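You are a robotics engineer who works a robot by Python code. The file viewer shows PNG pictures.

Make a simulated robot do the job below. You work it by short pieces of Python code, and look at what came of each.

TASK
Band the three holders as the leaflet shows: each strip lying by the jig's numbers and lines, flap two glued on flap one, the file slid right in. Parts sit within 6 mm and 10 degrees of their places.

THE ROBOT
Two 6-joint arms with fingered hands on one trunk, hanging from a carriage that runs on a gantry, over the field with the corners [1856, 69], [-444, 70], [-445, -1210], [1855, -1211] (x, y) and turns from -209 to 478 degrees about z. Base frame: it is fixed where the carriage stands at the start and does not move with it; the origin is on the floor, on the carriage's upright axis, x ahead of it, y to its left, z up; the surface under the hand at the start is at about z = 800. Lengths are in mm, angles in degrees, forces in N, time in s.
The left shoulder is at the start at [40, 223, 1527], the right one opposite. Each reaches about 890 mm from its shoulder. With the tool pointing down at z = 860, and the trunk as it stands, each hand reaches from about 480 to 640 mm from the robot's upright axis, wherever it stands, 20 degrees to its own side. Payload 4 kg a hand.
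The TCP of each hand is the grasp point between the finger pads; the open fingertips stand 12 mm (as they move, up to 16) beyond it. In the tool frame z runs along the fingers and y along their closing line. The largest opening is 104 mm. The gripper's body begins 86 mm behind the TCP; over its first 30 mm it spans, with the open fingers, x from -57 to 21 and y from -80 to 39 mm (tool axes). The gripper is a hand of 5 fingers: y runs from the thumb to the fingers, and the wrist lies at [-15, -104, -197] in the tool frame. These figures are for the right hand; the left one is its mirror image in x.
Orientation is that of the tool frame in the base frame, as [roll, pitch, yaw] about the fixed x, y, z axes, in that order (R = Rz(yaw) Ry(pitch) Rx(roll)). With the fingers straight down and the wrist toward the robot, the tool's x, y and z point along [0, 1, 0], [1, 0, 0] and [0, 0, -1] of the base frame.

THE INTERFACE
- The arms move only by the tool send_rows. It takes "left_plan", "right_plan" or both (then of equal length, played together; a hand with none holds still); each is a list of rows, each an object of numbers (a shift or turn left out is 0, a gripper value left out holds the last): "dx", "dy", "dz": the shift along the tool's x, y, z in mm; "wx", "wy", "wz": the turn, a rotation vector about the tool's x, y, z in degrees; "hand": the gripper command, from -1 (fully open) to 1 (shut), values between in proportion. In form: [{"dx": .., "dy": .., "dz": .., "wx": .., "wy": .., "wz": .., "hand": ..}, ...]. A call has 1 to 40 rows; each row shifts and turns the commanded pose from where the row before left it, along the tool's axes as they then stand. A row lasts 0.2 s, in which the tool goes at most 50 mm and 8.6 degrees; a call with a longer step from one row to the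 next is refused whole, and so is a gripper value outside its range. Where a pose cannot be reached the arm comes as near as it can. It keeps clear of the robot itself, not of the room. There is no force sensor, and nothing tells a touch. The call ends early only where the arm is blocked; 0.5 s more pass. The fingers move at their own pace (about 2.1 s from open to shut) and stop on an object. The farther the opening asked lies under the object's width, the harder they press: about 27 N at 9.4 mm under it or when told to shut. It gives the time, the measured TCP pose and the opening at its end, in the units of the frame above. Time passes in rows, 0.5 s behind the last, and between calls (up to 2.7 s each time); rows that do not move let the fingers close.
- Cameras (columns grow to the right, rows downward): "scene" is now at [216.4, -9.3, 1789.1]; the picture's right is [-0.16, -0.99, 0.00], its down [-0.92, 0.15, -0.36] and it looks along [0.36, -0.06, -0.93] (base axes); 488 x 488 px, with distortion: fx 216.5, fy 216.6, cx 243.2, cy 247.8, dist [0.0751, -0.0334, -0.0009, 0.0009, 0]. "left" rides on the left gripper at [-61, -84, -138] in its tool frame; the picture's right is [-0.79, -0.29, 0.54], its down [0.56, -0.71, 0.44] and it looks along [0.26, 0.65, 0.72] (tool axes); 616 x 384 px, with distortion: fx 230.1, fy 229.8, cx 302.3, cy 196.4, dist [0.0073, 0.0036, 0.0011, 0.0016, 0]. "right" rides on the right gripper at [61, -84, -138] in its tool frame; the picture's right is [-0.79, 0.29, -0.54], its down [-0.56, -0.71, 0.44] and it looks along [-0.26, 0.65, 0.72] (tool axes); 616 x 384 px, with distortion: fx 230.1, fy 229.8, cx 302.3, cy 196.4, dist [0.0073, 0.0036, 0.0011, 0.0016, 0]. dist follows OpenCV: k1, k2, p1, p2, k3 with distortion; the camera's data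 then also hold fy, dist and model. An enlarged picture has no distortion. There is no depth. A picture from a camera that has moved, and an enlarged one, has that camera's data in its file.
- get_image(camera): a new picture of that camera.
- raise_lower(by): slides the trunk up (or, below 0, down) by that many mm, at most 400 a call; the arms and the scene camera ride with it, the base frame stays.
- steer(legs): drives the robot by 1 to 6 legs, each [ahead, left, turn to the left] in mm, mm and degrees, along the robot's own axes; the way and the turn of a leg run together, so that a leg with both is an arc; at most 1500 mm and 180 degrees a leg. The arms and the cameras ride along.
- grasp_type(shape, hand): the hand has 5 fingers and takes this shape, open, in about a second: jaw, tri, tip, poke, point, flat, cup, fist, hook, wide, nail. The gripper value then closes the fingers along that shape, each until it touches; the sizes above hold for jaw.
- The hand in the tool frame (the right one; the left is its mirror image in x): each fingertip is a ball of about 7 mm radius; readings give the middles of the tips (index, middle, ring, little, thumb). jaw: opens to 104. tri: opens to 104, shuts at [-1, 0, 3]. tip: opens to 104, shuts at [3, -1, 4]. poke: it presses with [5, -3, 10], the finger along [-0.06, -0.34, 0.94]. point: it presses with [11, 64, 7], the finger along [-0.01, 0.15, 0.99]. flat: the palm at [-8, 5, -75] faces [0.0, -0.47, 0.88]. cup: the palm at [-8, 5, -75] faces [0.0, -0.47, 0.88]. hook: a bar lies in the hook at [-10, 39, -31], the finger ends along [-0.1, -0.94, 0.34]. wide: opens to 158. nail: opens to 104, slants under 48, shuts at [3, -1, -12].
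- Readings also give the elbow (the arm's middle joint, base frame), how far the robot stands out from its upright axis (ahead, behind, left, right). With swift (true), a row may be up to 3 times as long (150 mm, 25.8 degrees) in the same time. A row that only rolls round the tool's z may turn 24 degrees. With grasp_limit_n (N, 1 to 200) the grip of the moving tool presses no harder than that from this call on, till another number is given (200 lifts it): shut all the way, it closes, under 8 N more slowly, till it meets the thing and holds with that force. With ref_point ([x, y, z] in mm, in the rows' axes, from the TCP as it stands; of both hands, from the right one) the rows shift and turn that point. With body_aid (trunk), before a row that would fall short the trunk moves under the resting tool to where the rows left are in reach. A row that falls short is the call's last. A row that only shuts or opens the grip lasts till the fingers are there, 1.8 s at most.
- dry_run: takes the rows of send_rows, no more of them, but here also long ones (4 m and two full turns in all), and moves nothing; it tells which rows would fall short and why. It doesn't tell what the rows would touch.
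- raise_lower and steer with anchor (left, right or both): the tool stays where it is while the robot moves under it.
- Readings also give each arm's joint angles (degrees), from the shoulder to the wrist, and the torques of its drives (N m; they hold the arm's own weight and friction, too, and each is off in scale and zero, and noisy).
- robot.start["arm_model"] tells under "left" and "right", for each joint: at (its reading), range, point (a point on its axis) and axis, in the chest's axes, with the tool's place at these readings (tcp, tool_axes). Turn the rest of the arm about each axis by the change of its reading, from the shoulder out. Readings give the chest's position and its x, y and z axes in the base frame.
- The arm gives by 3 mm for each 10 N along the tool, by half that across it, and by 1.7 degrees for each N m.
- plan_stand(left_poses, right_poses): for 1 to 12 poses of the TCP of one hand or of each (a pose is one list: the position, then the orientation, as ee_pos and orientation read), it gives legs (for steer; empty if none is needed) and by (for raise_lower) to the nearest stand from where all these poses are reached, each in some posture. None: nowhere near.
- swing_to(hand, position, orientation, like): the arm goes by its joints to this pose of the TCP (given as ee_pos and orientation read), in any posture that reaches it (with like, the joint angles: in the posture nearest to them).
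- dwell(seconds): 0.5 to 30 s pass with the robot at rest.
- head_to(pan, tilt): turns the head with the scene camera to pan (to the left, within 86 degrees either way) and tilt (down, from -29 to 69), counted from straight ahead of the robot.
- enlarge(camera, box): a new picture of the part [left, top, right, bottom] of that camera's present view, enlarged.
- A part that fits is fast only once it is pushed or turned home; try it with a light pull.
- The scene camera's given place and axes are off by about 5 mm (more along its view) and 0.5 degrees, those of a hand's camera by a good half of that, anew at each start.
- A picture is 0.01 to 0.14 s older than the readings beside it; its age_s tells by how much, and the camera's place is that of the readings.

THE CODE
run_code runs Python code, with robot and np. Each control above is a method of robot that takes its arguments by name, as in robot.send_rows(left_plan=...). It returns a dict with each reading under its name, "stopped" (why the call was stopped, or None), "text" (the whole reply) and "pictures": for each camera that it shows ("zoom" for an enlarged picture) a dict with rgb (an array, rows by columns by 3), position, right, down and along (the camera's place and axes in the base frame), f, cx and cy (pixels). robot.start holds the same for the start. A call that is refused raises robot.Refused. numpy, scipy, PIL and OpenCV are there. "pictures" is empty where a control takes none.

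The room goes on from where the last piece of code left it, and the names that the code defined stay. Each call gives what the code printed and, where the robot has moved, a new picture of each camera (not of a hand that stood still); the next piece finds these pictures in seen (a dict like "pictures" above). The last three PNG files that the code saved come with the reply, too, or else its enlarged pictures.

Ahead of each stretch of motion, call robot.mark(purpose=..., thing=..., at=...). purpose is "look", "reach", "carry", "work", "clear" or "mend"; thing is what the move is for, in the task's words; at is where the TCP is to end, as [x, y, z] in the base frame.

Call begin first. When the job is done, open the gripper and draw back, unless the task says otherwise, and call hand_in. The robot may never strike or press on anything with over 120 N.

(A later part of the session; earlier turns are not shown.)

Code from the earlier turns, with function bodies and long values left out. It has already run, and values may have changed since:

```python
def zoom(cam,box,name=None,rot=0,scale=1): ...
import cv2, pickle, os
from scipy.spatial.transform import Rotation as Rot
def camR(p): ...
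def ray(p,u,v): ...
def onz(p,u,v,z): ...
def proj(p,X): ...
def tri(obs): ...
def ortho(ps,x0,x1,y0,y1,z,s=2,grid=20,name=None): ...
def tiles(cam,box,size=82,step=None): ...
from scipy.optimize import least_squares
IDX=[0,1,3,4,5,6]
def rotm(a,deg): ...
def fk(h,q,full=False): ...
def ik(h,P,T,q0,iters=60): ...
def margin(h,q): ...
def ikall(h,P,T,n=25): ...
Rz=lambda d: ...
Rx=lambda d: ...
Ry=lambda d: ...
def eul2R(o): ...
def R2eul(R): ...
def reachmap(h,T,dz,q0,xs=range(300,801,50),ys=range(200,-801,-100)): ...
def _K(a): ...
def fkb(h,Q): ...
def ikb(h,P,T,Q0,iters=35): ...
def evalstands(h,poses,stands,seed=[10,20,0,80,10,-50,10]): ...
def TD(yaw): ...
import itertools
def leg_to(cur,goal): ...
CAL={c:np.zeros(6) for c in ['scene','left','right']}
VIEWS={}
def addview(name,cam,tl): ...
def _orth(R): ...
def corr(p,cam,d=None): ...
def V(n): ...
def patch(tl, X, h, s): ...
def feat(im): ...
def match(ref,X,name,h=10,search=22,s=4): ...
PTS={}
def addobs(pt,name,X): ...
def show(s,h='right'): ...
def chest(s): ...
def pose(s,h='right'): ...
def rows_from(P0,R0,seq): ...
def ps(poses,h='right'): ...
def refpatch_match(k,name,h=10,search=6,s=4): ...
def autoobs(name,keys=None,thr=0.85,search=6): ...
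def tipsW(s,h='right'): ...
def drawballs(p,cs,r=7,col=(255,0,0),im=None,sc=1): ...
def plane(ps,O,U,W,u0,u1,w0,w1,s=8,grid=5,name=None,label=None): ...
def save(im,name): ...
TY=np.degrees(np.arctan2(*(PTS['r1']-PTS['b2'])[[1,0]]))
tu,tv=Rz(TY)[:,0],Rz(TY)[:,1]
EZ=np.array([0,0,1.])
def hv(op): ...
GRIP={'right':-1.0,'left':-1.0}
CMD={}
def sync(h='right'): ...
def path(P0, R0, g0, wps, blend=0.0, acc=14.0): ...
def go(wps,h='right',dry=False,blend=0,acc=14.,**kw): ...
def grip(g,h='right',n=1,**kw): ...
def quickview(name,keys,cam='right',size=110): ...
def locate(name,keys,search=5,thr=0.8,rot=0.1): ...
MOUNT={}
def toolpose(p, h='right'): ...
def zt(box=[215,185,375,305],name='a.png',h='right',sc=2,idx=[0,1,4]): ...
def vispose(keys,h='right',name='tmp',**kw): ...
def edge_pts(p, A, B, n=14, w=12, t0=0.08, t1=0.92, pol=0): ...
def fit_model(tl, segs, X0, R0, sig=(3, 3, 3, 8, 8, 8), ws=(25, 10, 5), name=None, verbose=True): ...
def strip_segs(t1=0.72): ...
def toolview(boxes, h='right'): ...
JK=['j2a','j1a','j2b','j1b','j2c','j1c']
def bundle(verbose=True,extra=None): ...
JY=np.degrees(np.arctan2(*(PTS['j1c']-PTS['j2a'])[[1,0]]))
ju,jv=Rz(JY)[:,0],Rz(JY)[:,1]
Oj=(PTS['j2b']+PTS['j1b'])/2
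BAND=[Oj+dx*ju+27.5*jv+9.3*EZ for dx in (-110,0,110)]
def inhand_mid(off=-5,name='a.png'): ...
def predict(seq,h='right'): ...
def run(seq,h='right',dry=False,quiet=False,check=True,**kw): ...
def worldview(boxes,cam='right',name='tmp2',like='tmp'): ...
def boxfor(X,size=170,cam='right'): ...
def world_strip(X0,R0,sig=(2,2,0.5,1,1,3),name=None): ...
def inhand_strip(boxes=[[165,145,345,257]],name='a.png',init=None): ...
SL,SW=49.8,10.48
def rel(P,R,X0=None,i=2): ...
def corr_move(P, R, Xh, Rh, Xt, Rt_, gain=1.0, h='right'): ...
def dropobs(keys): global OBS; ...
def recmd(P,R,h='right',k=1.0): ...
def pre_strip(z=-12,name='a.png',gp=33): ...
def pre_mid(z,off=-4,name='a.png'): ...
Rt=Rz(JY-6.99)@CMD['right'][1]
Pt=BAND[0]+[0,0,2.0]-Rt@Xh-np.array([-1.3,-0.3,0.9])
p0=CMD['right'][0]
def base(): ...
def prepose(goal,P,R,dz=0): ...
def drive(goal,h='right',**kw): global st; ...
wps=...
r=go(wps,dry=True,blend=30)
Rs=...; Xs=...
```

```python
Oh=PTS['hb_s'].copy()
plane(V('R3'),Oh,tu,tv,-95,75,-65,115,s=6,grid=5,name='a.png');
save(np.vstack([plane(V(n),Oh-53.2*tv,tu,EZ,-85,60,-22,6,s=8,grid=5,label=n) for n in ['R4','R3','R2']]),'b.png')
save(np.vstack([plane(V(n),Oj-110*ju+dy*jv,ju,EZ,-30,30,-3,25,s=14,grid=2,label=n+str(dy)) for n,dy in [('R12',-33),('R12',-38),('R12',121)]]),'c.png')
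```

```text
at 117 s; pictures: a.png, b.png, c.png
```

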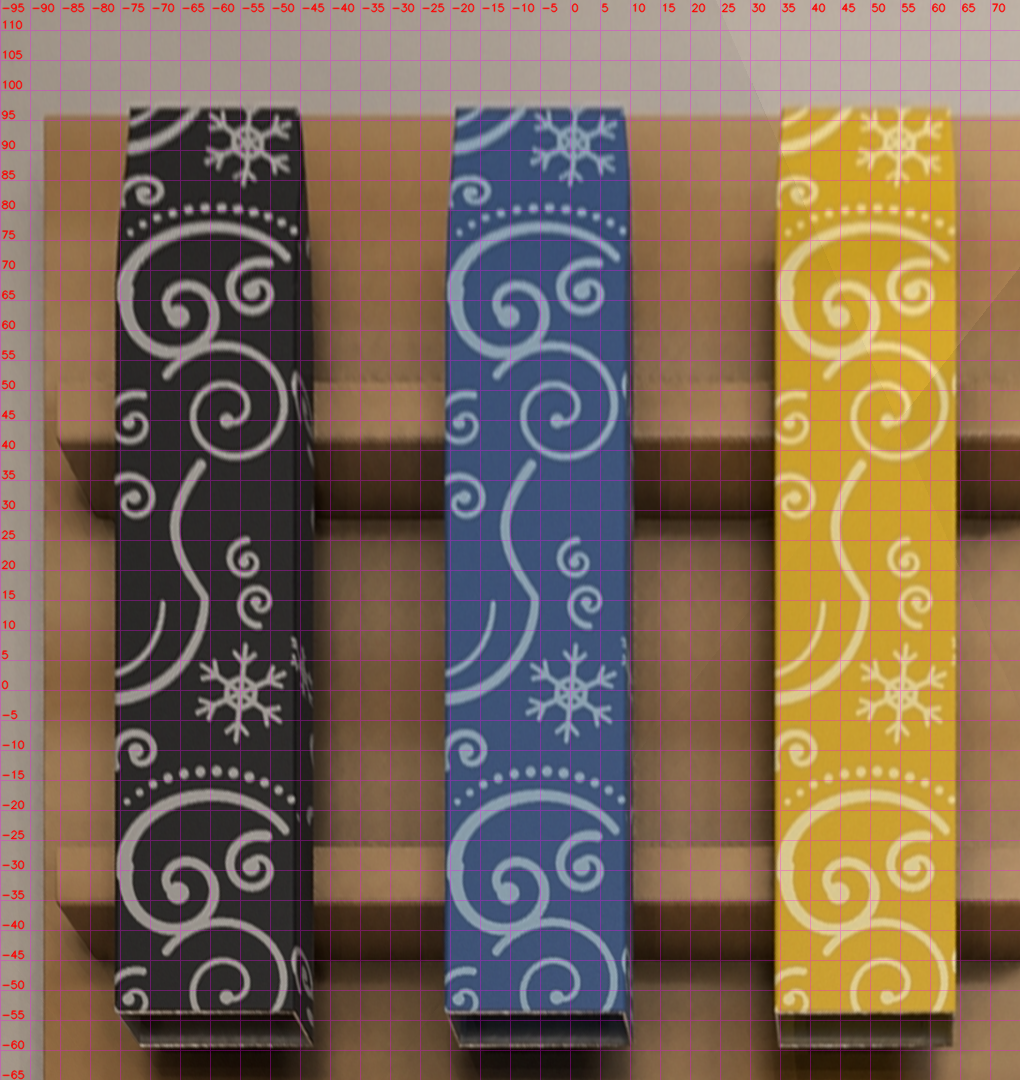

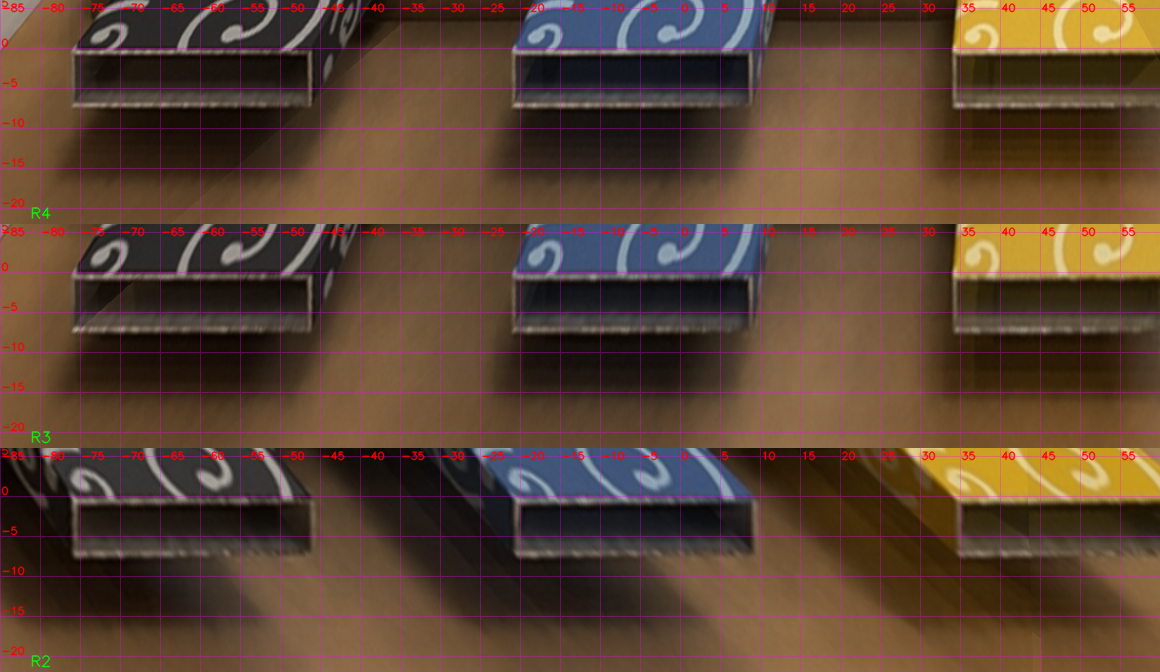

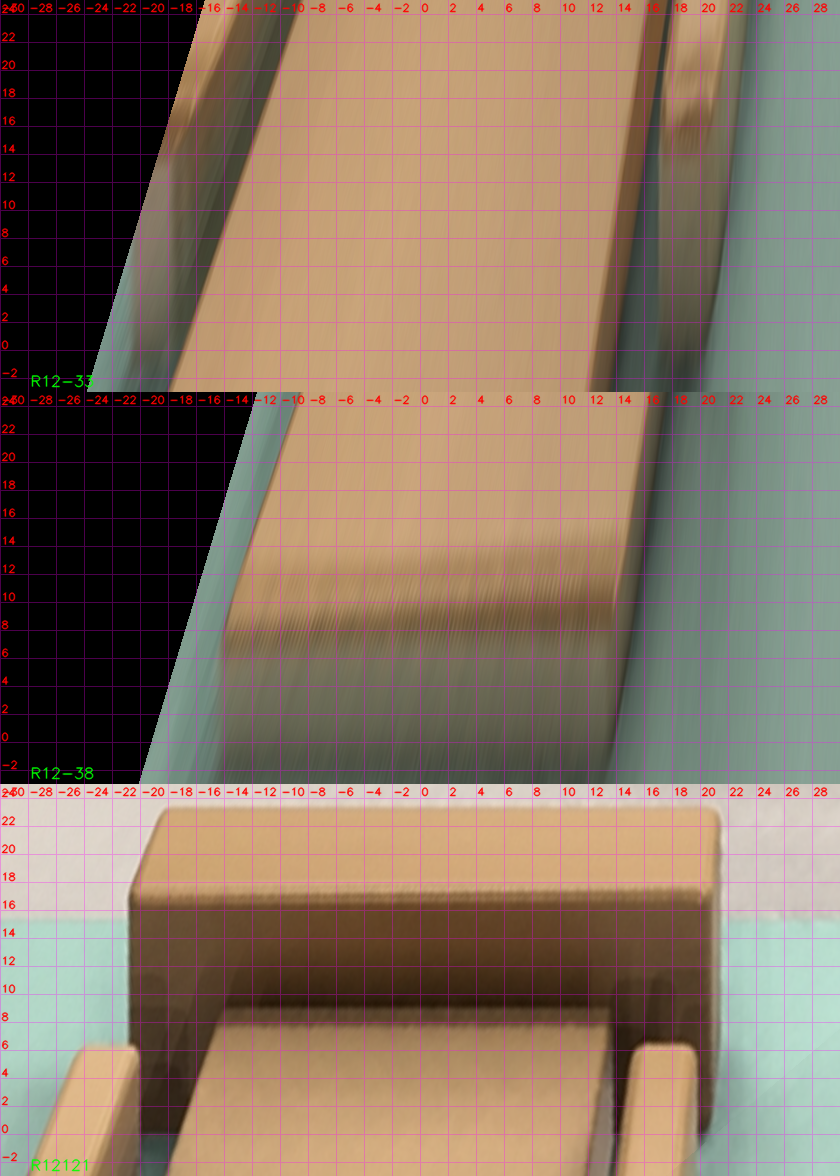

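```python
HL=157.
HFRONT={c:Oh+dx*tu-53.5*tv for c,dx in [('black',-61),('blue',-6),('yellow',49)]}   # top front edge, middle
BEDF=[Oj+dx*ju-37.0*jv+(9.6+7.2)*EZ for dx in (-110,0,110)]
def quality(h,Q,sc):
    j1,j2,j4,j5,j6,j7=[Q[...,i] for i in IDX]
    m=np.minimum.reduce([(j4-48)/1.5,(j2+2+np.clip(j1-25,0,30)*0.6)*1.5,(75-j2),(j6+100),(-j6-15),150-np.abs(j5),160-np.abs(j7),j1+45,135-j4])
    return np.where(sc>=0,m,-99)
for h,yw,seed in [('right',80,[20,20,0,80,10,-50,80]),('left',-80,[20,20,0,80,-10,-50,-80])]:
    poses=[(HFRONT[c]+88*tv+[0,0,dz],TD(TY+yw)) for c in ['black','blue','yellow'] for dz in (0,40)]+[(B+88*jv+[0,0,dz],TD(JY+yw)) for B in BEDF for dz in (0,40)]
    hs=range(90,166,15) if h=='right' else range(15,106,15)
    stands=[s for s in itertools.product(range(-150,501,65),range(-600,-349,50),hs,[1260,1330,1400])]
    sc,Q=evalstands(h,poses,stands,seed); ql=quality(h,Q,sc)
    print(h,len(stands))
    for nm,sl in [('all',range(12)),('no black pick',range(2,12)),('blue,yellow',range(2,10)),('black',[0,1,10,11])]:
        m=ql[:,list(sl)].min(1); print(' ',nm)
        for i in np.argsort(-m)[:3]: print('   ',stands[i],np.round(ql[i]))
```

```text
right 1188
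  all
    (45, -500, 120, 1330) [-1.  5.  6. 12. 11. 16. 22. 14. 11. -0.  3.  3.]
    (45, -450, 120, 1400) [-2. -2.  3.  1.  8.  8. 29. 23. 19.  9.  1.  9.]
    (45, -550, 120, 1260) [-7. -0.  2.  7.  8. 12. 17. 10.  7. -3.  1.  3.]
  no black pick
    (45, -450, 120, 1400) [-2. -2.  3.  1.  8.  8. 29. 23. 19.  9.  1.  9.]
    (45, -500, 120, 1330) [-1.  5.  6. 12. 11. 16. 22. 14. 11. -0.  3.  3.]
    (45, -550, 120, 1260) [-7. -0.  2.  7.  8. 12. 17. 10.  7. -3.  1.  3.]
  blue,yellow
    (-20, -450, 120, 1400) [  2.   0.   9.  10.  16.  20.  22.  12.  12.   7. -99. -99.]
    (-20, -500, 105, 1260) [ -1.   1.   5.   5.   9.   7.  10.   8.   9.   8. -18.  -2.]
    (-150, -400, 105, 1330) [ -7.  -7.   5.   5.  10.   5.  16.   6.   7.  10. -99. -99.]
  black
    (45, -500, 120, 1330) [-1.  5.  6. 12. 11. 16. 22. 14. 11. -0.  3.  3.]
    (45, -450, 120, 1400) [-2. -2.  3.  1.  8.  8. 29. 23. 19.  9.  1.  9.]
    (45, -550, 120, 1260) [-7. -0.  2.  7.  8. 12. 17. 10.  7. -3.  1.  3.]
left 1386
  all
    (175, -550, 60, 1260) [ 6. 11. 12. 16. 16. 20. 13.  8.  1.  2. -3.  2.]
    (175, -550, 45, 1330) [-4. -2.  6. -4.  9. -2. 32. 31. 22. 23.  7. 12.]
    (175, -500, 45, 1400) [-4.  4.  6.  5. 12.  7. 30. 34. 14. 15.  4.  2.]
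  no black pick
    (240, -550, 60, 1260) [-11.  -1.   3.   9.  10.  14.  15.  10.   7.   9.   2.   3.]
    (175, -500, 45, 1400) [-4.  4.  6.  5. 12.  7. 30. 34. 14. 15.  4.  2.]
    (175, -550, 60, 1260) [ 6. 11. 12. 16. 16. 20. 13.  8.  1.  2. -3.  2.]
  blue,yellow
    (175, -500, 45, 1400) [-4.  4.  6.  5. 12.  7. 30. 34. 14. 15.  4.  2.]
    (110, -500, 45, 1400) [  8.   4.  14.   7.  18.  13.  20.  22.   5.   5. -13.  -1.]
    (45, -550, 45, 1330) [  8.  -4.  14.   4.  21.  14.  17.  18.   5.  11. -99. -99.]
  black
    (175, -550, 60, 1260) [ 6. 11. 12. 16. 16. 20. 13.  8.  1.  2. -3.  2.]
    (175, -550, 45, 1330) [-4. -2.  6. -4.  9. -2. 32. 31. 22. 23.  7. 12.]
    (175, -500, 45, 1400) [-4.  4.  6.  5. 12.  7. 30. 34. 14. 15.  4.  2.]
at 117 s; pictures: none, as the robot has not moved
```

```python
save(np.hstack([plane(V(n),[82,92,915],[1,0,0],[0,1,0],-35,35,-35,35,s=5,grid=5,label=n) for n in ['S0','S1','S2','S7']]),'a.png')
Of=np.array([75,212,809.])
save(np.vstack([np.hstack([plane(V(n),Of,tu,EZ,-70,70,0,150,s=4,grid=10,label=n) for n in nn]) for nn in [['S2','S7'],['R3','R4']]]),'b.png')
save(np.hstack([plane(V(n),Of+[0,0,36],tu,tv,-70,70,-30,40,s=4.5,grid=10,label=n) for n in ['S0','S7']]),'c.png')
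```

```text
at 117 s; pictures: a.png, b.png, c.png
```

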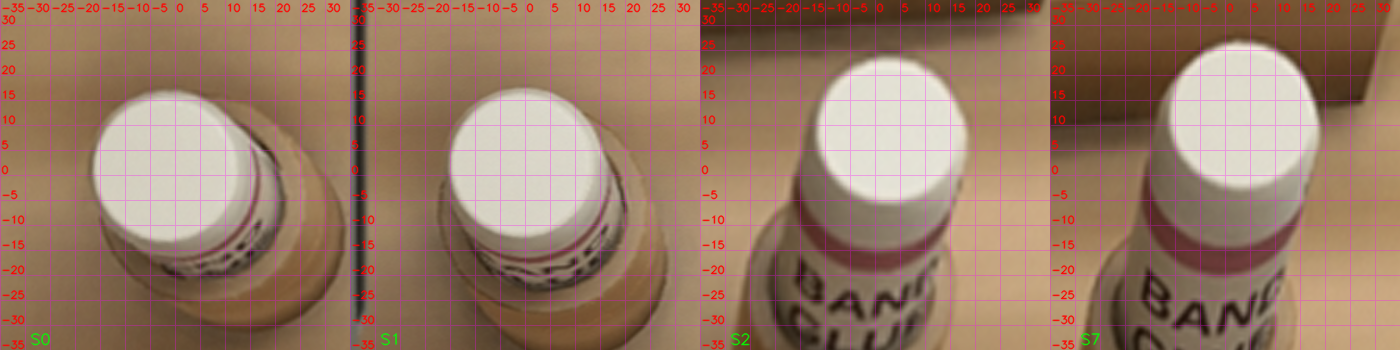

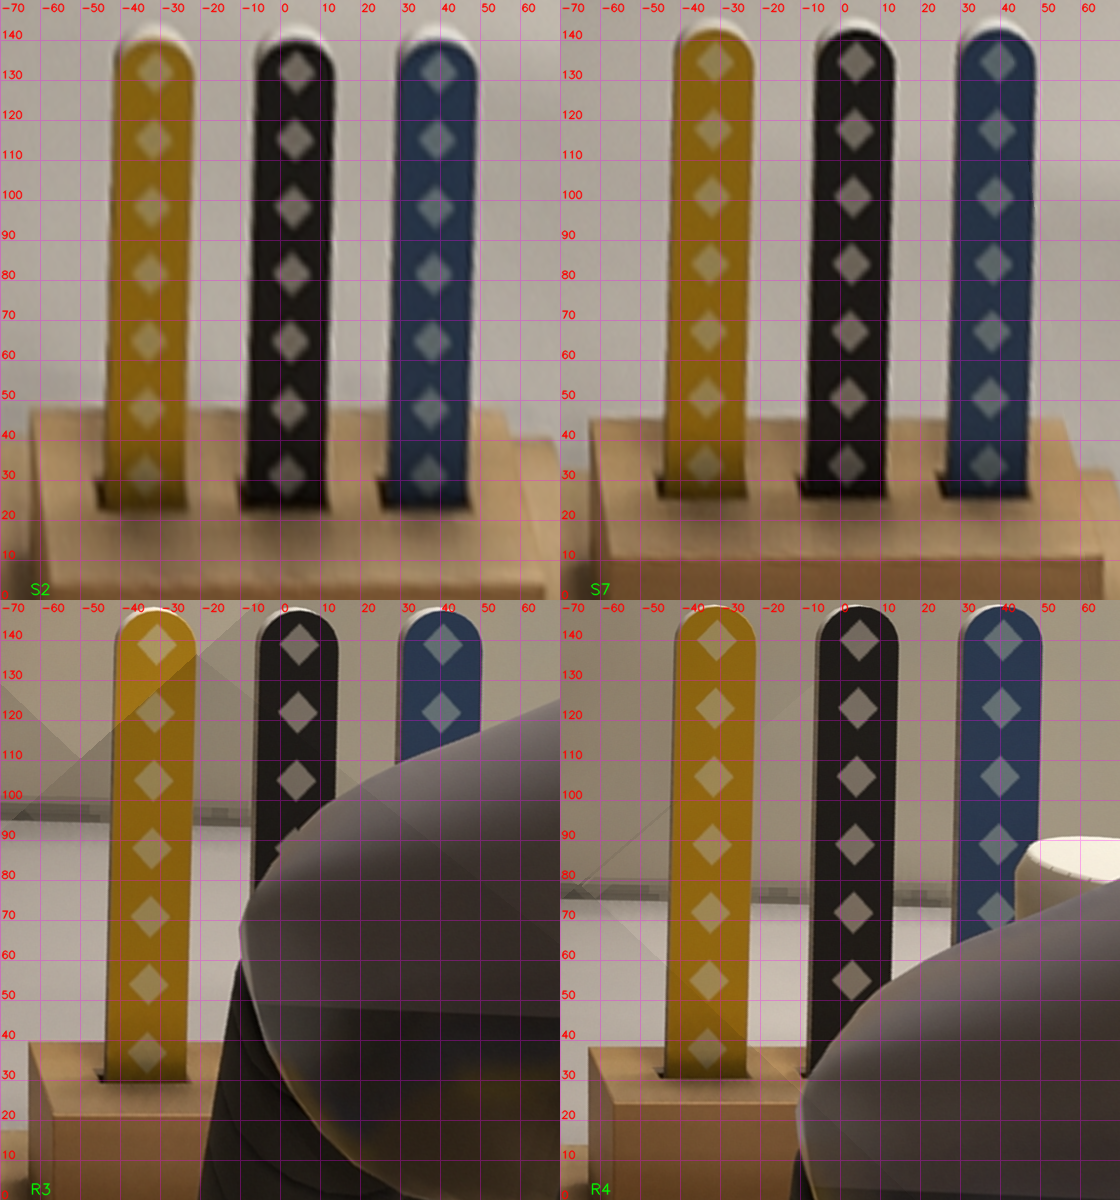

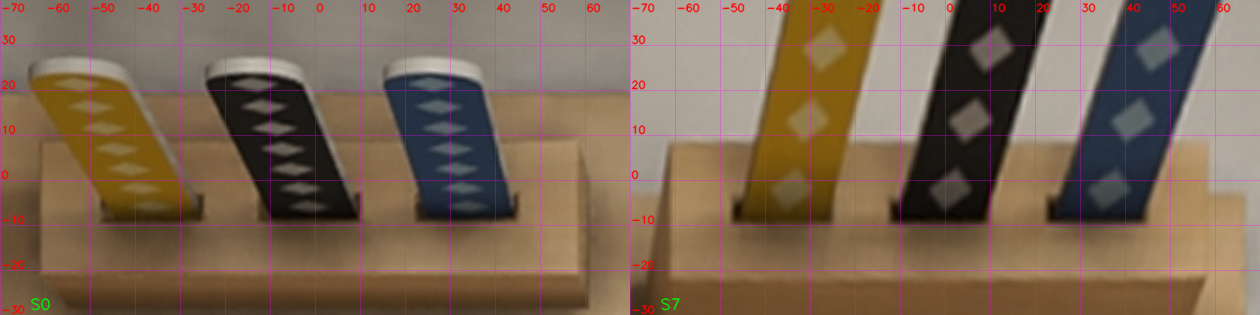

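```python
PINT=np.array([3.4,-0.6,3.4])
def holder_grip(F,yaw,d=88):
    R=TD(yaw+80); return F+d*Rz(yaw)[:,1]+[0,0,-3.6]-R@PINT, R
ty_,Ry_=holder_grip(HFRONT['yellow'],TY)
robot.mark(purpose='reach',thing='yellow holder',at=ty_.tolist())
st=robot.raise_lower(by=52); st=robot.grasp_type(shape='tip',hand='right'); GRIP['right']=-1; sync(); show(st)
goal=(45,-520,120)
Pp,Rp=prepose(goal,ty_+[-15,-10,45],Ry_); print(Pp,R2eul(Rp))
wps=[dict(p=[250,10,880],R=TD(10),v=45),dict(p=[60,-35,875],R=TD(50),v=45),dict(p=Pp,R=Rp,g=hv(42),v=45)]
seq=path(*CMD['right'],-1,wps,40); Q=predict(seq)
for s_,q in zip(seq,Q): print(np.round(s_[0]),np.round(q))
go(wps,dry=True,blend=40);
```

```text
stopped: None | t 118.9 | pos [363.8, 51.1, 888.3] ori [179.7, -0.2, 177.0] open 98.6 tip
   q [-19.8, 74.2, 0.0, 66.5, 69.1, -29.7, 22.6] chest [-110.6, -691.7, 1299.2] tips [[11.0, 57.5, 2.2], [-10.3, -4.3, -47.1], [-26.0, -7.0, -55.9], [-41.5, -10.0, -62.1], [0.0, -56.6, 2.9]]
[-272.26  -48.39  871.86] [-180.      0.    -91.68]
[350.  46. 887.] [-26.  77.   0.  70.  69. -26.  28.   0.]
[323.  36. 885.] [-38.  83.   0.  76.  63. -18.  42.   0.]
[284.  22. 882.] [-42.  85.   0.  83.  58. -16.  47.  19.]
[245.   9. 880.] [-53.  91.   0.  86.  38.  -8.  71.  28.]
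[209.   0. 879.] [-41.  84.   0.  91.  48. -17.  47.   7.]
[174.  -8. 878.] [-40.  83.   0.  95.  48. -17.  41.   0.]
[138. -16. 877.] [-27.  74.   0.  98.  58. -29.  18.   0.]
[103. -25. 876.] [-19.  67.   0. 100.  61. -38.   5.   0.]
[ 67. -32. 875.] [-12.  60.   0. 101.  62. -47.  -6.   0.]
[ 26. -36. 875.] [ -4.  52.   0. 101.  59. -57. -13.   0.]
[-18. -38. 874.] [  3.  43.   0. 100.  55. -65. -19.   0.]
[-62. -40. 874.] [ 10.  35.   0.  98.  51. -73. -25.   0.]
[-106.  -42.  873.] [ 15.  27.   0.  95.  47. -78. -31.   0.]
[-151.  -43.  873.] [ 21.  20.   0.  91.  43. -82. -37.   0.]
[-195.  -45.  873.] [ 26.  14.   0.  85.  40. -84. -43.   0.]
[-234.  -47.  872.] [ 31.   9.   0.  79.  37. -85. -48.   0.]
[-260.  -48.  872.] [ 34.   6.   0.  74.  35. -85. -51.   0.]
[-272.  -48.  872.] [ 35.   5.   0.  72.  34. -85. -53.   0.]
q min [-53.   5.   0.  70.  34. -85. -53.   0.] max [ 35.  91.   0. 101.  69.  -8.  71.  28.]
18 rows; right hand would fall short: row 3, 4 (row 3: the arm can't take that pose from this posture; short by 22.0 mm and 2.0 degrees; another posture of the arm reaches the last pose; with body_aid the robot looks for a place from which the rows are in reach)
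right fingertips at the last pose, as now bent (base frame): [[-331.0, -55.0, 867.0], [-269.0, -36.0, 917.0], [-266.0, -20.0, 926.0], [-262.0, -4.0, 932.0], [-216.0, -47.0, 868.0]]
at 119 s; pictures: scene, right, left
```

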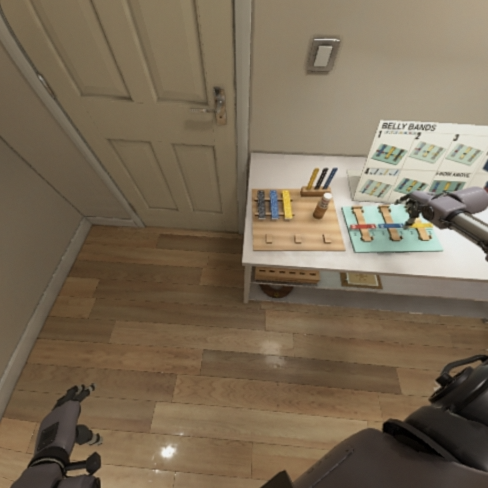

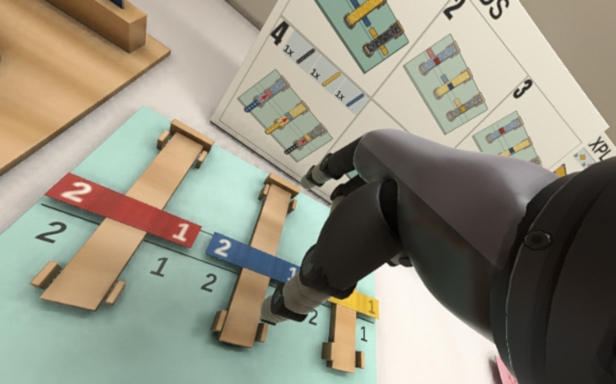

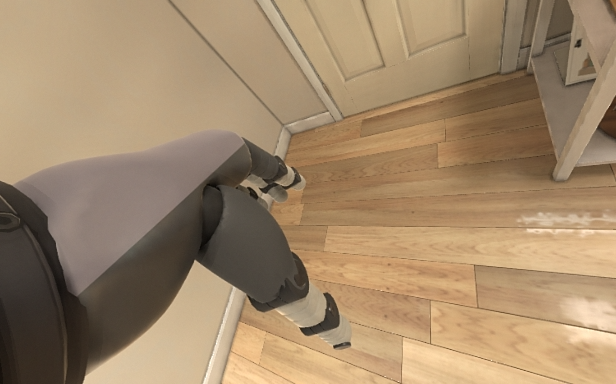

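```python
wps=[dict(p=[235,52,866],R=TD(-3),g=hv(70),v=45),dict(p=[100,-15,866],R=TD(18),g=hv(42),v=45),dict(p=Pp,R=Rp,v=45)]
r=go(wps,dry=True,blend=40)
if 'every row is in reach' in r['text']:
    go(wps,blend=40,grasp_limit_n=8); drive(goal); show(st)
```

```text
q min [-21.   5.   0.  69.  34. -85. -53.   0.] max [ 35.  74.   0. 102.  65. -30.  42.   0.]
18 rows; every row is in reach
right fingertips at the last pose, as now bent (base frame): [[-331.0, -54.0, 867.0], [-269.0, -35.0, 917.0], [-266.0, -20.0, 926.0], [-262.0, -4.0, 932.0], [-216.0, -47.0, 868.0]]
stopped: None | t 123.0 | pos [-273.2, -44.9, 871.4] ori [-179.6, 0.0, -91.8] open 41.6 tip
   q [36.4, 4.9, 0.0, 69.8, 33.9, -84.5, -53.1] chest [-110.6, -691.7, 1299.2] tips [[8.3, 27.3, 4.4], [-10.3, -4.3, -47.1], [-26.0, -7.0, -55.9], [-41.5, -10.0, -62.1], [0.8, -29.6, 2.7]]
   rows 18 meas-cmd [-0.94  3.49 -0.46] rot [-0.01 -0.4  -0.12]
base [  51.5 -516.8  119.8] None
stopped: None | t 125.2 | pos [-62.9, 138.8, 870.5] ori [-179.7, 0.0, -96.0] open 41.6 tip
   q [36.3, 4.9, 0.0, 69.9, 34.0, -84.5, -53.0] chest [52.5, -518.7, 1300.2] tips [[8.3, 27.3, 4.4], [-10.3, -4.3, -47.1], [-26.0, -7.0, -55.9], [-41.5, -10.0, -62.1], [0.8, -29.6, 2.7]]
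at 125 s; pictures: scene, right, left
```

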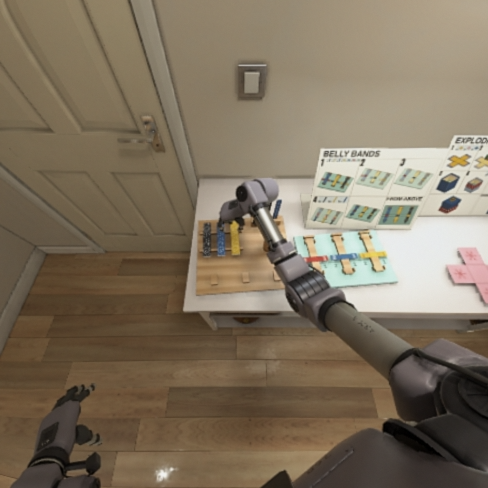

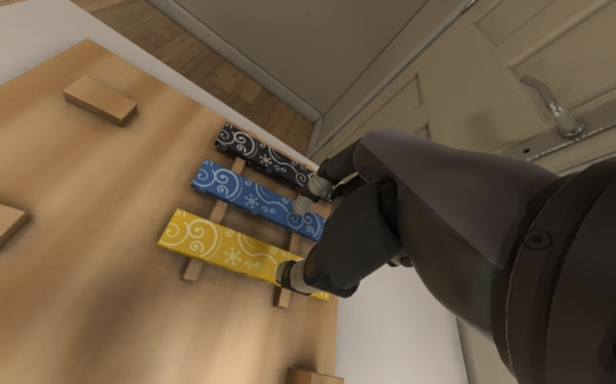

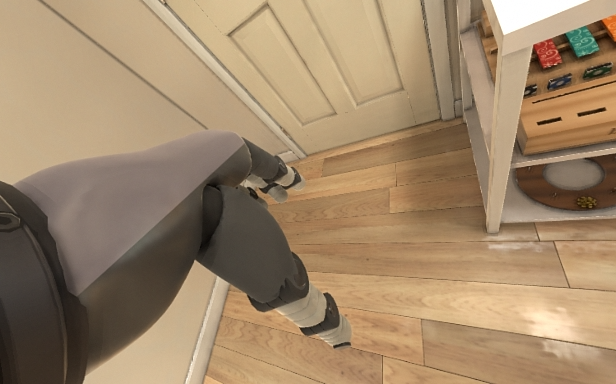

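```python
dropobs(['b1_']) 
addview('R13','right',tiles('right',[140,110,350,310],size=120))
HK=['hy_c','hy_s','hb_c','hb_s','hk_c','hk_s']
print(autoobs('R13',HK)); bundle(1)
for k in HK+JK: print(k,PTS[k],end='; ')
zoom('scene',[205,160,287,242],'a.png',scale=2);
```

```text
[('hy_c', [-0.5, -0.3], 0.93), ('hy_s', [-0.6, -0.2], 0.9), ('hb_c', [-0.8, -0.3], 0.99), ('hb_s', [-0.7, -0.2], 0.97), ('hk_c', [-1.0, -0.3], 0.98), ('hk_s', [-0.9, -0.2], 0.98)]
scene [ 3.8   3.4   3.41  0.11  0.31 -0.2 ]
left [-0.8   1.3  -0.05 -0.05 -0.13 -0.15]
right [-1.29  3.5  -7.77 -0.26  0.11 -0.14]
S0 [ 0.07  0.03 -0.36 -0.04 -0.03 -0.02] rms 0.21 11
S1 [ 0.12  0.19 -0.21 -0.06 -0.   -0.05] rms 0.06 5
S2 [0.07 0.01 0.19 0.02 0.02 0.04] rms 0.10 16
L0 [ 0.02 -0.27  0.2   0.01 -0.   -0.02] rms 0.04 4
L2 [-0.09  0.37 -0.21 -0.01 -0.01  0.01] rms 0.05 3
R2 [ 0.38 -0.08 -0.31  0.02  0.05  0.03] rms 0.03 8
R3 [-0.45  0.04 -0.94 -0.   -0.04  0.03] rms 0.02 9
S3 [-0.15 -0.09  0.25  0.05  0.01  0.03] rms 0.10 16
R4 [ 0.54 -0.59  0.43  0.04 -0.    0.01] rms 0.01 9
R6 [-0.22  0.62  0.39 -0.08  0.01 -0.02] rms 0.02 6
R7 [-0.12 -0.02 -0.04  0.03 -0.   -0.07] rms 0.02 3
S7 [ 0.   -0.05  0.17  0.03  0.01 -0.  ] rms 0.11 16
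R13 [-0.21  0.29  0.23 -0.03 -0.01 -0.  ] rms 0.02 6
hy_c [-49.7   74.97 827.09]; hy_s [-42.83 105.58 827.12]; hb_c [-104.78   69.96  827.07]; hb_s [-97.92 102.44 827.08]; hk_c [-159.66   66.82  827.05]; hk_s [-152.76   97.39  827.04]; j2a [219.6    3.38 812.95]; j1a [289.6   10.54 812.94]; j2b [329.76  14.52 812.93]; j1b [398.7   20.82 812.97]; j2c [438.85  24.86 812.95]; j1c [508.97  30.9  812.92];
at 125 s; pictures: a.png
```

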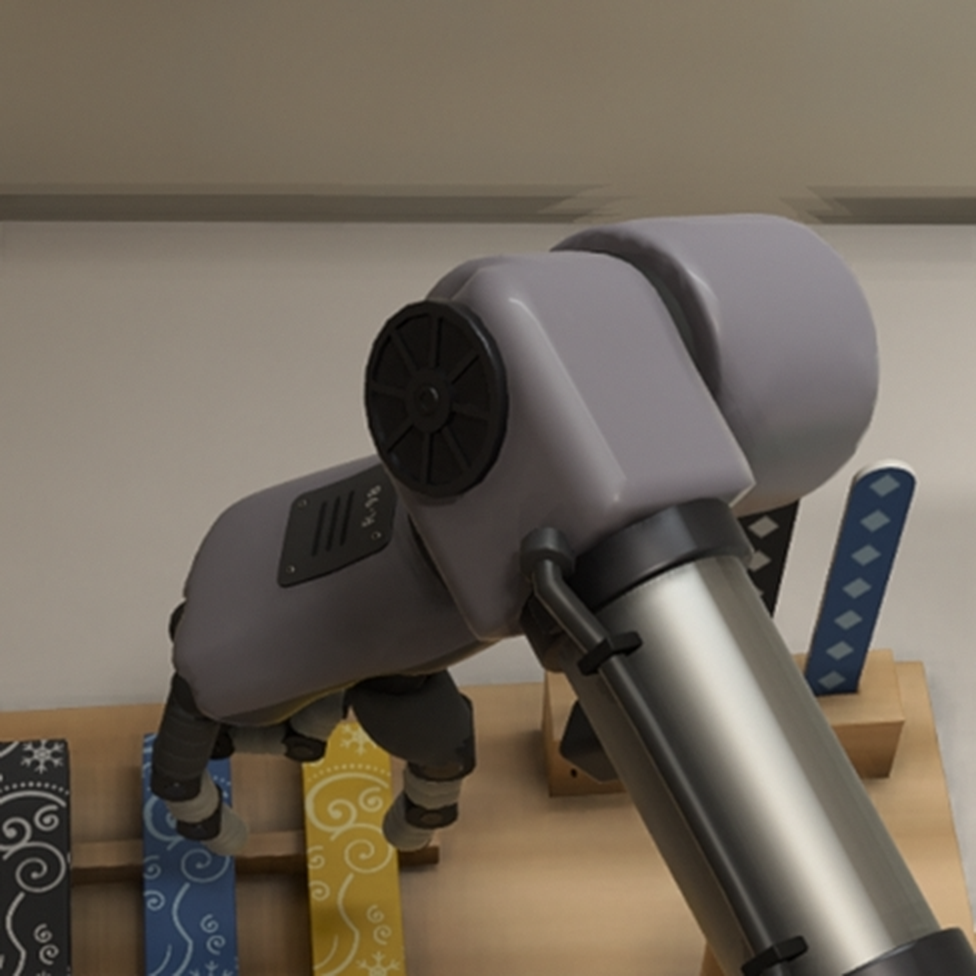

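```python
def armW(q,h='right',s=None):
    C,RC=chest(s or st); P,T,pts,axs=fk(h,q,True); return RC@P+C,RC@T,pts@RC.T+C,axs@RC.T
def cyl(c,a,r,s0,s1,n=36):
    a=a/np.linalg.norm(a); u=np.cross(a,[0.1,0.2,1]); u/=np.linalg.norm(u); v=np.cross(a,u); t=np.linspace(0,2*np.pi,n)
    return [c+s*a+r*(np.outer(np.cos(t),u)+np.outer(np.sin(t),v)) for s in np.linspace(s0,s1,3)]
P_,T_,pts,axs=armW(st['right_joint angles']); print(pts[5],axs[5],pts[6],axs[6],axs[4])
p=corr(zoom('scene',[205,160,287,242]),'scene'); im=cv2.resize(p['rgb'],None,fx=2,fy=2,interpolation=cv2.INTER_CUBIC)
for ring,col in [(cyl(pts[5],axs[5],38,-50,50),(0,255,0)),(cyl(pts[5],axs[6],38,-45,55),(255,0,0))]:
    for r_ in ring: cv2.polylines(im,[np.round(proj(p,r_)*2).astype(np.int32)],True,col,1,cv2.LINE_AA)
save(im,'a.png')
```

```text
[  40.5   142.16 1069.34] [ 0.7   0.53 -0.48] [   7.8   145.5  1025.27] [-0.59  0.06 -0.8 ] [-0.45  0.85  0.28]
at 125 s; pictures: a.png
```

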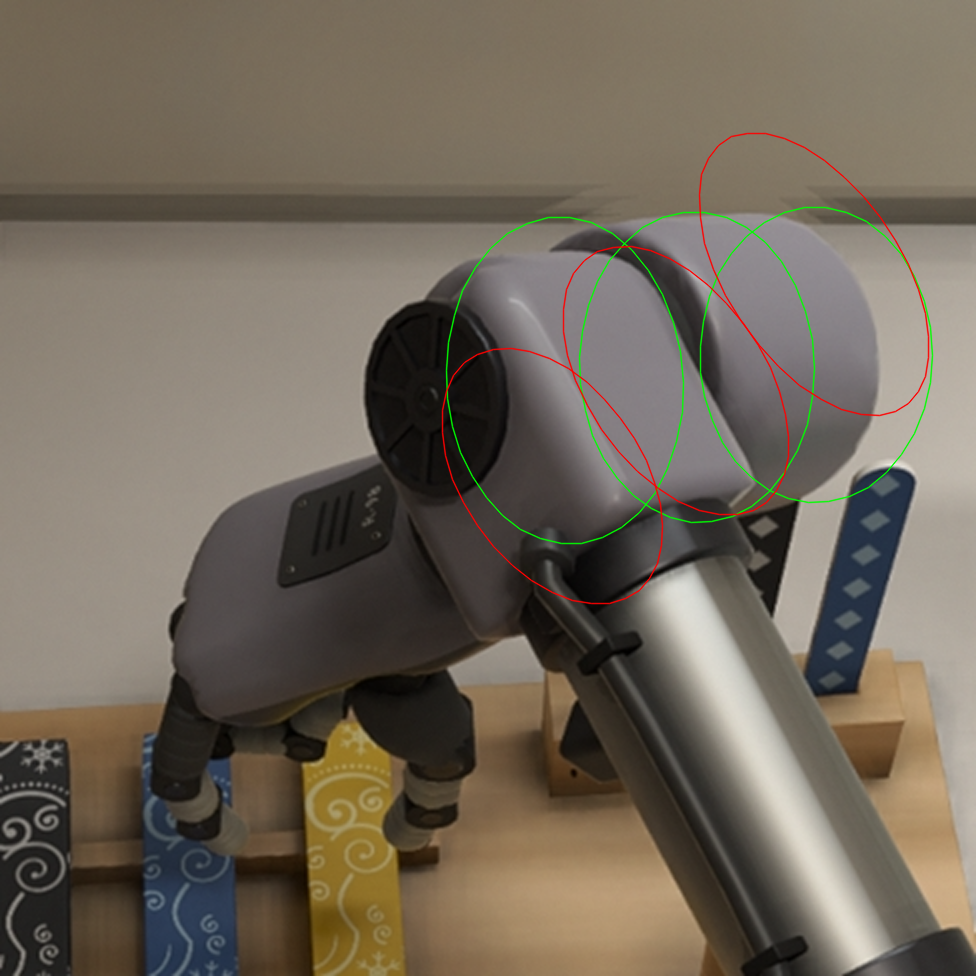

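```python
from scipy.ndimage import map_coordinates, gaussian_filter
Oh=PTS['hb_s'].copy()
HFRONT={c:Oh+dx*tu-53.5*tv for c,dx in [('black',-61),('blue',-6),('yellow',49)]}
def gray(im): return im.astype(np.float32).min(2)   # white print stands out on all three colours
TS=6
HT=gray(plane(V('R3'),HFRONT['blue'],tu,tv,-15,15,0,128,s=TS,grid=0))
def align_holder(tl,X0,R0,y0=2,y1=70,sig=(3,3,2,4,4,4),verbose=True,blurs=(2.5,1.2,0.5)):
    us=np.arange(-13.5,13.6,0.5); vs=np.arange(y0,y1,0.5); U,W=np.meshgrid(us,vs); Pm=np.stack([U.ravel(),W.ravel(),0*U.ravel()],1)
    x=np.zeros(6); X0=np.array(X0,float); c=np.array([0,(y0+y1)/2,0])
    def T(x):
        R=R0@Rot.from_rotvec(np.radians(x[3:])).as_matrix(); return X0+R0@(x[:3]+c)-R@c,R
    def nrm(a,b):
        a=gaussian_filter(a,b/0.5)-gaussian_filter(a,(b*2+3)/0.5); return (a/(a.std()+1e-6)).ravel()
    t0=map_coordinates(HT,[(128-W)*TS,(U+15)*TS],order=1); p=tl[0]; g=gaussian_filter(gray(p['rgb']),0.8)
    for b in blurs:
        t=nrm(t0,b)
        def res(x):
            X,R=T(x); uv=proj(p,X+Pm@R.T); a=map_coordinates(g,[uv[:,1],uv[:,0]],order=1,mode='nearest').reshape(U.shape)
            return np.r_[(nrm(a,b)-t)*(0.25/b),x/np.array(sig,float)]
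        x=least_squares(res,x,diff_step=None,x_scale=1.0,jac='3-point',max_nfev=15).x
    ncc=1-0.5*np.mean((res(x)[:-6]/(0.25/b))**2); X,R=T(x)
    if verbose: print('holder',X,R2eul(R),'ncc %.2f'%ncc)
    return X,R
def toolboxfor(Xt,size,h='right'):
    c=CAL[h]; o=MOUNT[h][0]+MOUNT[h][1]@c[:3]; v=MOUNT[h][1].T@(np.array(Xt)-o); u_,v_=302.3+230.1*v[0]/v[2],196.4+229.8*v[1]/v[2]; sh=size*384/616
    l=int(np.clip(u_-size/2,0,616-size)); t=int(np.clip(v_-sh/2,0,384-sh)); return [l,t,l+size,int(t+sh)]
def holder_inhand(Xw=None,Rw=None,init=None,**kw):
    if init is None:
        P,R=pose(st); init=(R.T@(Xw-P),R.T@Rw)
    tl=toolview([toolboxfor(init[0]+init[1]@[0,38,0],170)]); X,R=align_holder(tl,*init,**kw)
    print('   pinch in holder frame',(PINT-X)@R); return X,R
P,R=vispose(HK); recmd(P,R)
ty_,Ry_=holder_grip(HFRONT['yellow'],TY)
go([dict(p=ty_+[0,0,22],R=Ry_,g=hv(38),v=15),dict(p=ty_+[0,0,12],v=8)],blend=8)
Xh,Rh=holder_inhand(HFRONT['yellow'],Rz(TY)); P,R=vispose(HK); print(P+R@Xh-HFRONT['yellow'],R2eul(R@Rh))
zt([170,170,370,310]);
```

```text
vis [-62.54 139.02 869.84] [-179.71   -0.15  -96.19] n 6 rms 0.03 read [-62.72 138.96 870.34] vis-cmd [ 0.36  0.22 -0.66]
stopped: None | t 126.5 | pos [-52.2, 143.9, 839.3] ori [-179.7, 0.1, -96.0] open 37.8 tip
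   q [36.3, 6.1, 0.0, 64.2, 35.5, -80.0, -56.6] chest [52.8, -518.3, 1300.2] tips [[7.5, 24.6, 3.7], [-10.3, -4.3, -47.1], [-26.0, -7.0, -55.9], [-41.5, -10.0, -62.1], [-0.4, -27.6, 2.8]]
   rows 4 meas-cmd [-0.43  0.08  0.42] rot [ 0.07 -0.31 -0.12]
holder [ 90.79 -16.15  11.8 ] [-179.89   -0.33 -100.36] ncc 0.99
   pinch in holder frame [ 0.38 88.78  8.23]
vis [-51.58 144.6  838.48] [-179.69   -0.14  -96.19] n 6 rms 0.02 read [-52.25 144.8  838.72] vis-cmd [ 0.19  0.78 -0.4 ]
[-0.06 -0.04 -0.09] [-0.09  0.05  4.17]
at 126 s; pictures: scene, right, a.png
```

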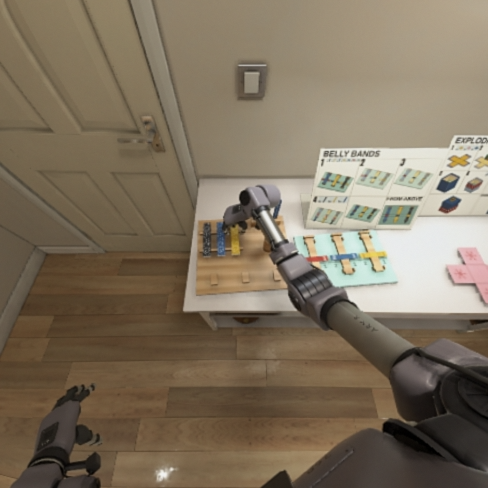

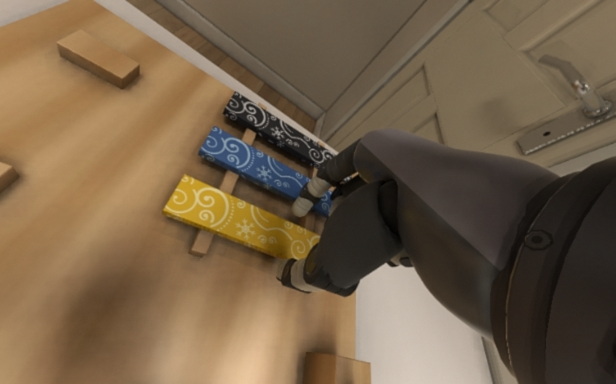

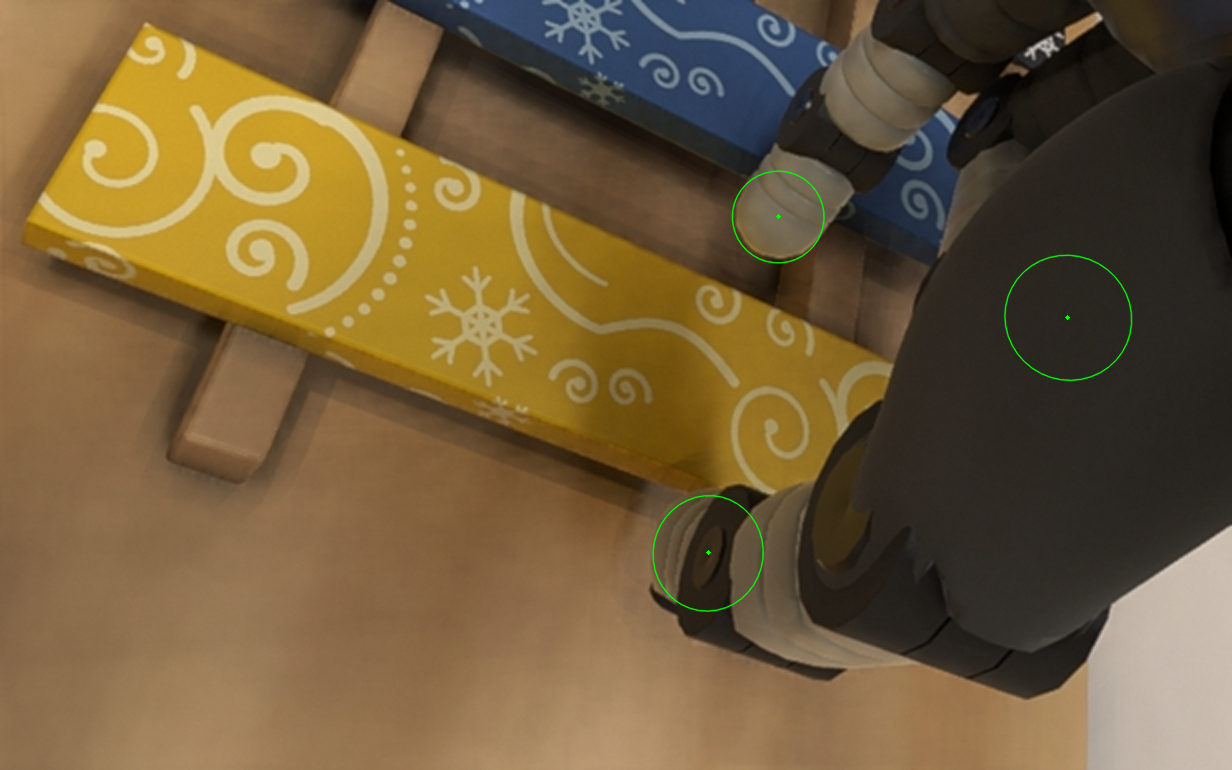

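```python
def holder_pick(Xh,Rh,color,bed):
    t=(PINT-Xh)@Rh; Rw=CMD['right'][1]@Rh
    go([dict(p=CMD['right'][0]+Rw@(np.array([0,88,-3.7])-t),v=5)],quiet=True)
    Xh,Rh=holder_inhand(init=(PINT-Rh@[0,88,-3.7],Rh))
    t=(PINT-Xh)@Rh
    if abs(t[2]+3.6)>1.3:
        go([dict(p=CMD['right'][0]+[0,0,-3.6-t[2]],v=3)],quiet=True); Xh,Rh=holder_inhand(init=(Xh,Rh))
    grip(hv(15),n=3,grasp_limit_n=5)
    robot.mark(purpose='carry',thing=color+' holder',at=(BEDF[bed]+88*jv).tolist())
    go([dict(p=CMD['right'][0]+[0,0,20],v=9)])
    return holder_inhand(init=(Xh,Rh))
Xh,Rh=holder_pick(Xh,Rh,'yellow',1); print(R2eul(CMD['right'][1]@Rh))
zt([170,170,370,310]);
```

```text
holder [ 90.4  -16.16   0.52] [-179.91    0.02 -100.04] ncc 0.99
   pinch in holder frame [-0.17 88.37 -3.02]
stopped: None | t 129.1 | pos [-52.9, 144.5, 828.0] ori [-180.0, -0.1, -95.7] open 24.1 tip
   q [36.4, 6.1, 0.0, 61.9, 36.1, -78.3, -58.2] chest [52.9, -518.3, 1300.2] tips [[6.4, 18.1, 3.7], [-9.9, -4.1, -54.4], [-25.7, -7.0, -62.2], [-41.7, -10.6, -66.9], [-1.3, -22.4, 2.7]]
   rows 3 meas-cmd [-0.74  1.47  1.05] rot [-0.1   0.01  0.18]
stopped: None | t 130.2 | pos [-53.9, 143.3, 846.3] ori [-179.9, -0.1, -95.7] open 24.1 tip
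   q [36.0, 6.1, 0.0, 66.1, 35.8, -81.3, -56.0] chest [52.9, -518.4, 1300.2] tips [[6.4, 18.1, 3.7], [-10.5, -2.5, -57.5], [-27.4, -4.0, -64.7], [-41.6, -7.5, -69.9], [-1.3, -22.4, 2.7]]
   rows 3 meas-cmd [-1.74  0.27 -0.65] rot [-0.11 -0.09  0.18]
holder [ 89.76 -19.55   0.44] [-179.59    0.78 -101.77] ncc 0.99
   pinch in holder frame [-0.98 88.39 -3.58]
[ 0.41 -0.78  5.89]
at 130 s; pictures: scene, right, a.png
```

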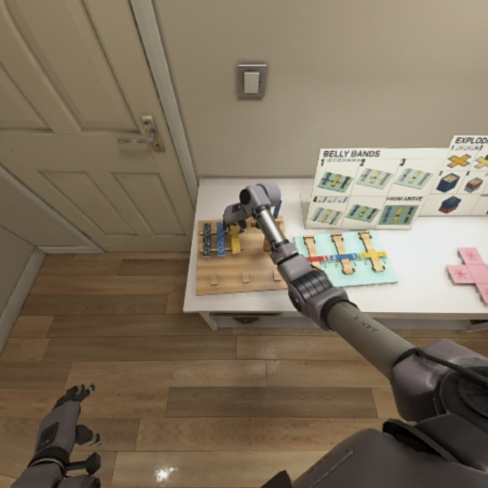

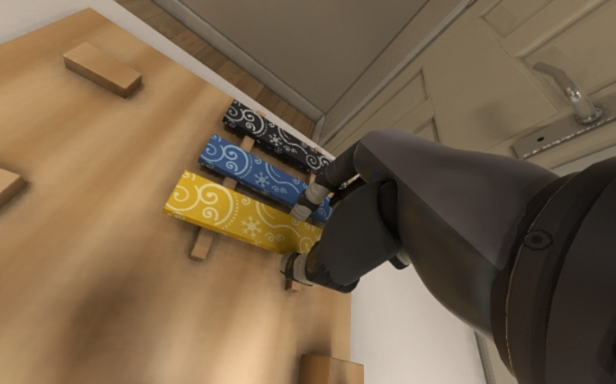

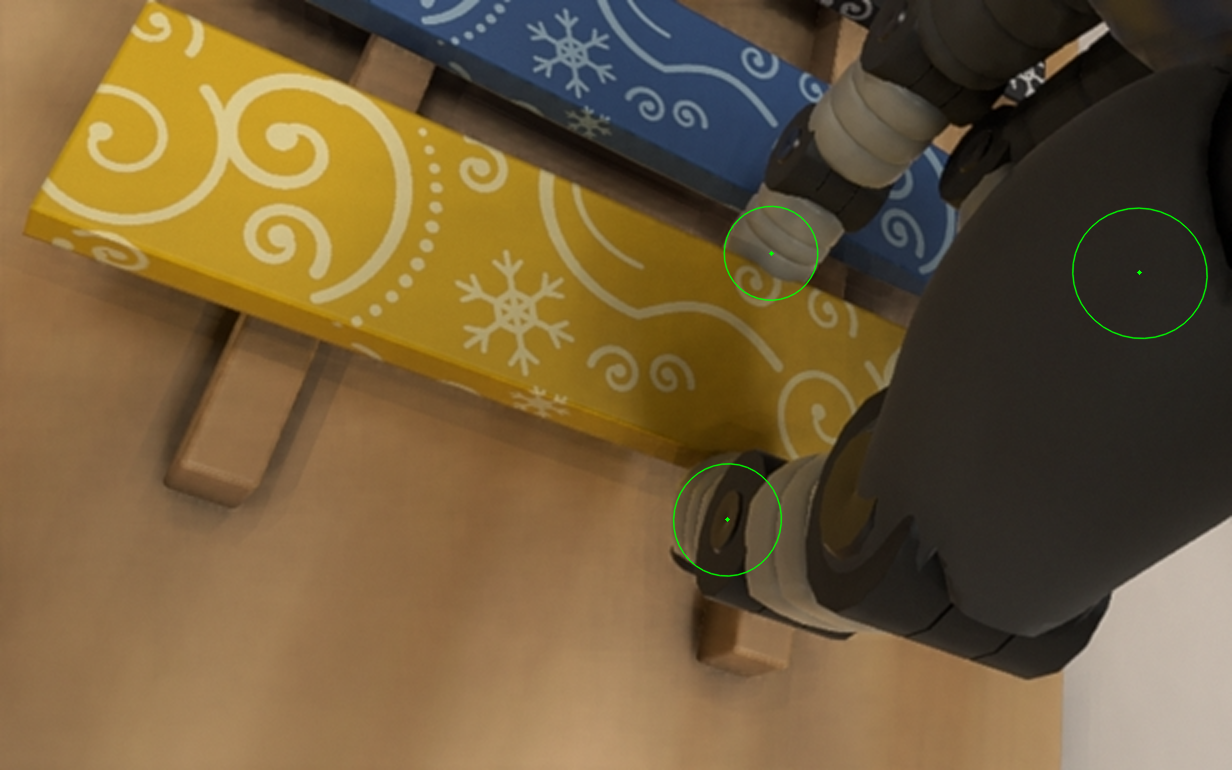

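```python
def holder_carry(Xh,Rh,bed,first,dry=False):
    Rt=Rz(JY)@Rh.T; Pt=BEDF[bed]-1.0*jv+[0,0,11]-Rt@Xh
    p0=CMD['right'][0]
    wps=[dict(p=[first,-18,856],v=45),dict(p=[165,-15,858],v=45),dict(p=Pt+[-8,-6,13],R=Rt,v=45),dict(p=Pt,v=12)]
    r=go(wps,dry=True,blend=45)
    if 'every row is in reach' in r['text'] and not dry: go(wps,blend=45); return True
def holder_rel(Xh,Rh,bed):
    P,R=vispose(JK); Xh,Rh=holder_inhand(init=(Xh,Rh))
    Xw,Rw=P+R@Xh,R@Rh; f=Rz(JY).T@(Xw-BEDF[bed]); r=Rz(JY).T@(Xw+Rw@[0,HL,0]-BEDF[bed]-HL*jv)
    print('   front',f,'rear',r,'eul',R2eul(Rz(JY).T@Rw)); return P,R,Xh,Rh
if holder_carry(Xh,Rh,1,-35):
    P,R,Xh,Rh=holder_rel(Xh,Rh,1)
    zt([130,130,390,292]);
```

```text
q min [-23.   0.   0.  71.  30. -93. -76.   0.] max [ 33.  74.   0. 118. 112. -47. -37.   0.]
16 rows; every row is in reach
right fingertips at the last pose, as now bent (base frame): [[339.0, 67.0, 838.0], [362.0, 83.0, 899.0], [366.0, 99.0, 905.0], [371.0, 114.0, 910.0], [380.0, 71.0, 838.0]]
stopped: None | t 133.9 | pos [358.6, 73.3, 842.8] ori [179.4, -0.4, -96.2] open 23.2 tip
   q [-13.7, 68.8, 0.0, 82.9, 108.9, -60.0, -76.4] chest [52.8, -518.3, 1300.3] tips [[6.4, 18.1, 3.7], [-10.5, -2.5, -57.5], [-27.4, -4.0, -64.7], [-43.4, -6.9, -69.8], [-1.3, -22.4, 2.7]]
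   rows 16 meas-cmd [0.33 2.02 2.24] rot [ 0.15 -0.1   0.14]
vis [358.88  73.18 841.44] [179.3   -0.59 -96.1 ] n 5 rms 0.08 read [357.65  73.2  841.7 ] vis-cmd [0.6  1.9  0.88]
holder [ 89.64 -19.87   1.44] [-179.34    0.56 -101.83] ncc 0.99
   pinch in holder frame [-1.2  88.33 -2.97]
   front [ 1.48  0.89 10.92] rear [ 0.68  0.89 11.53] eul [0.22 0.24 0.29]
at 134 s; pictures: scene, right, a.png
```

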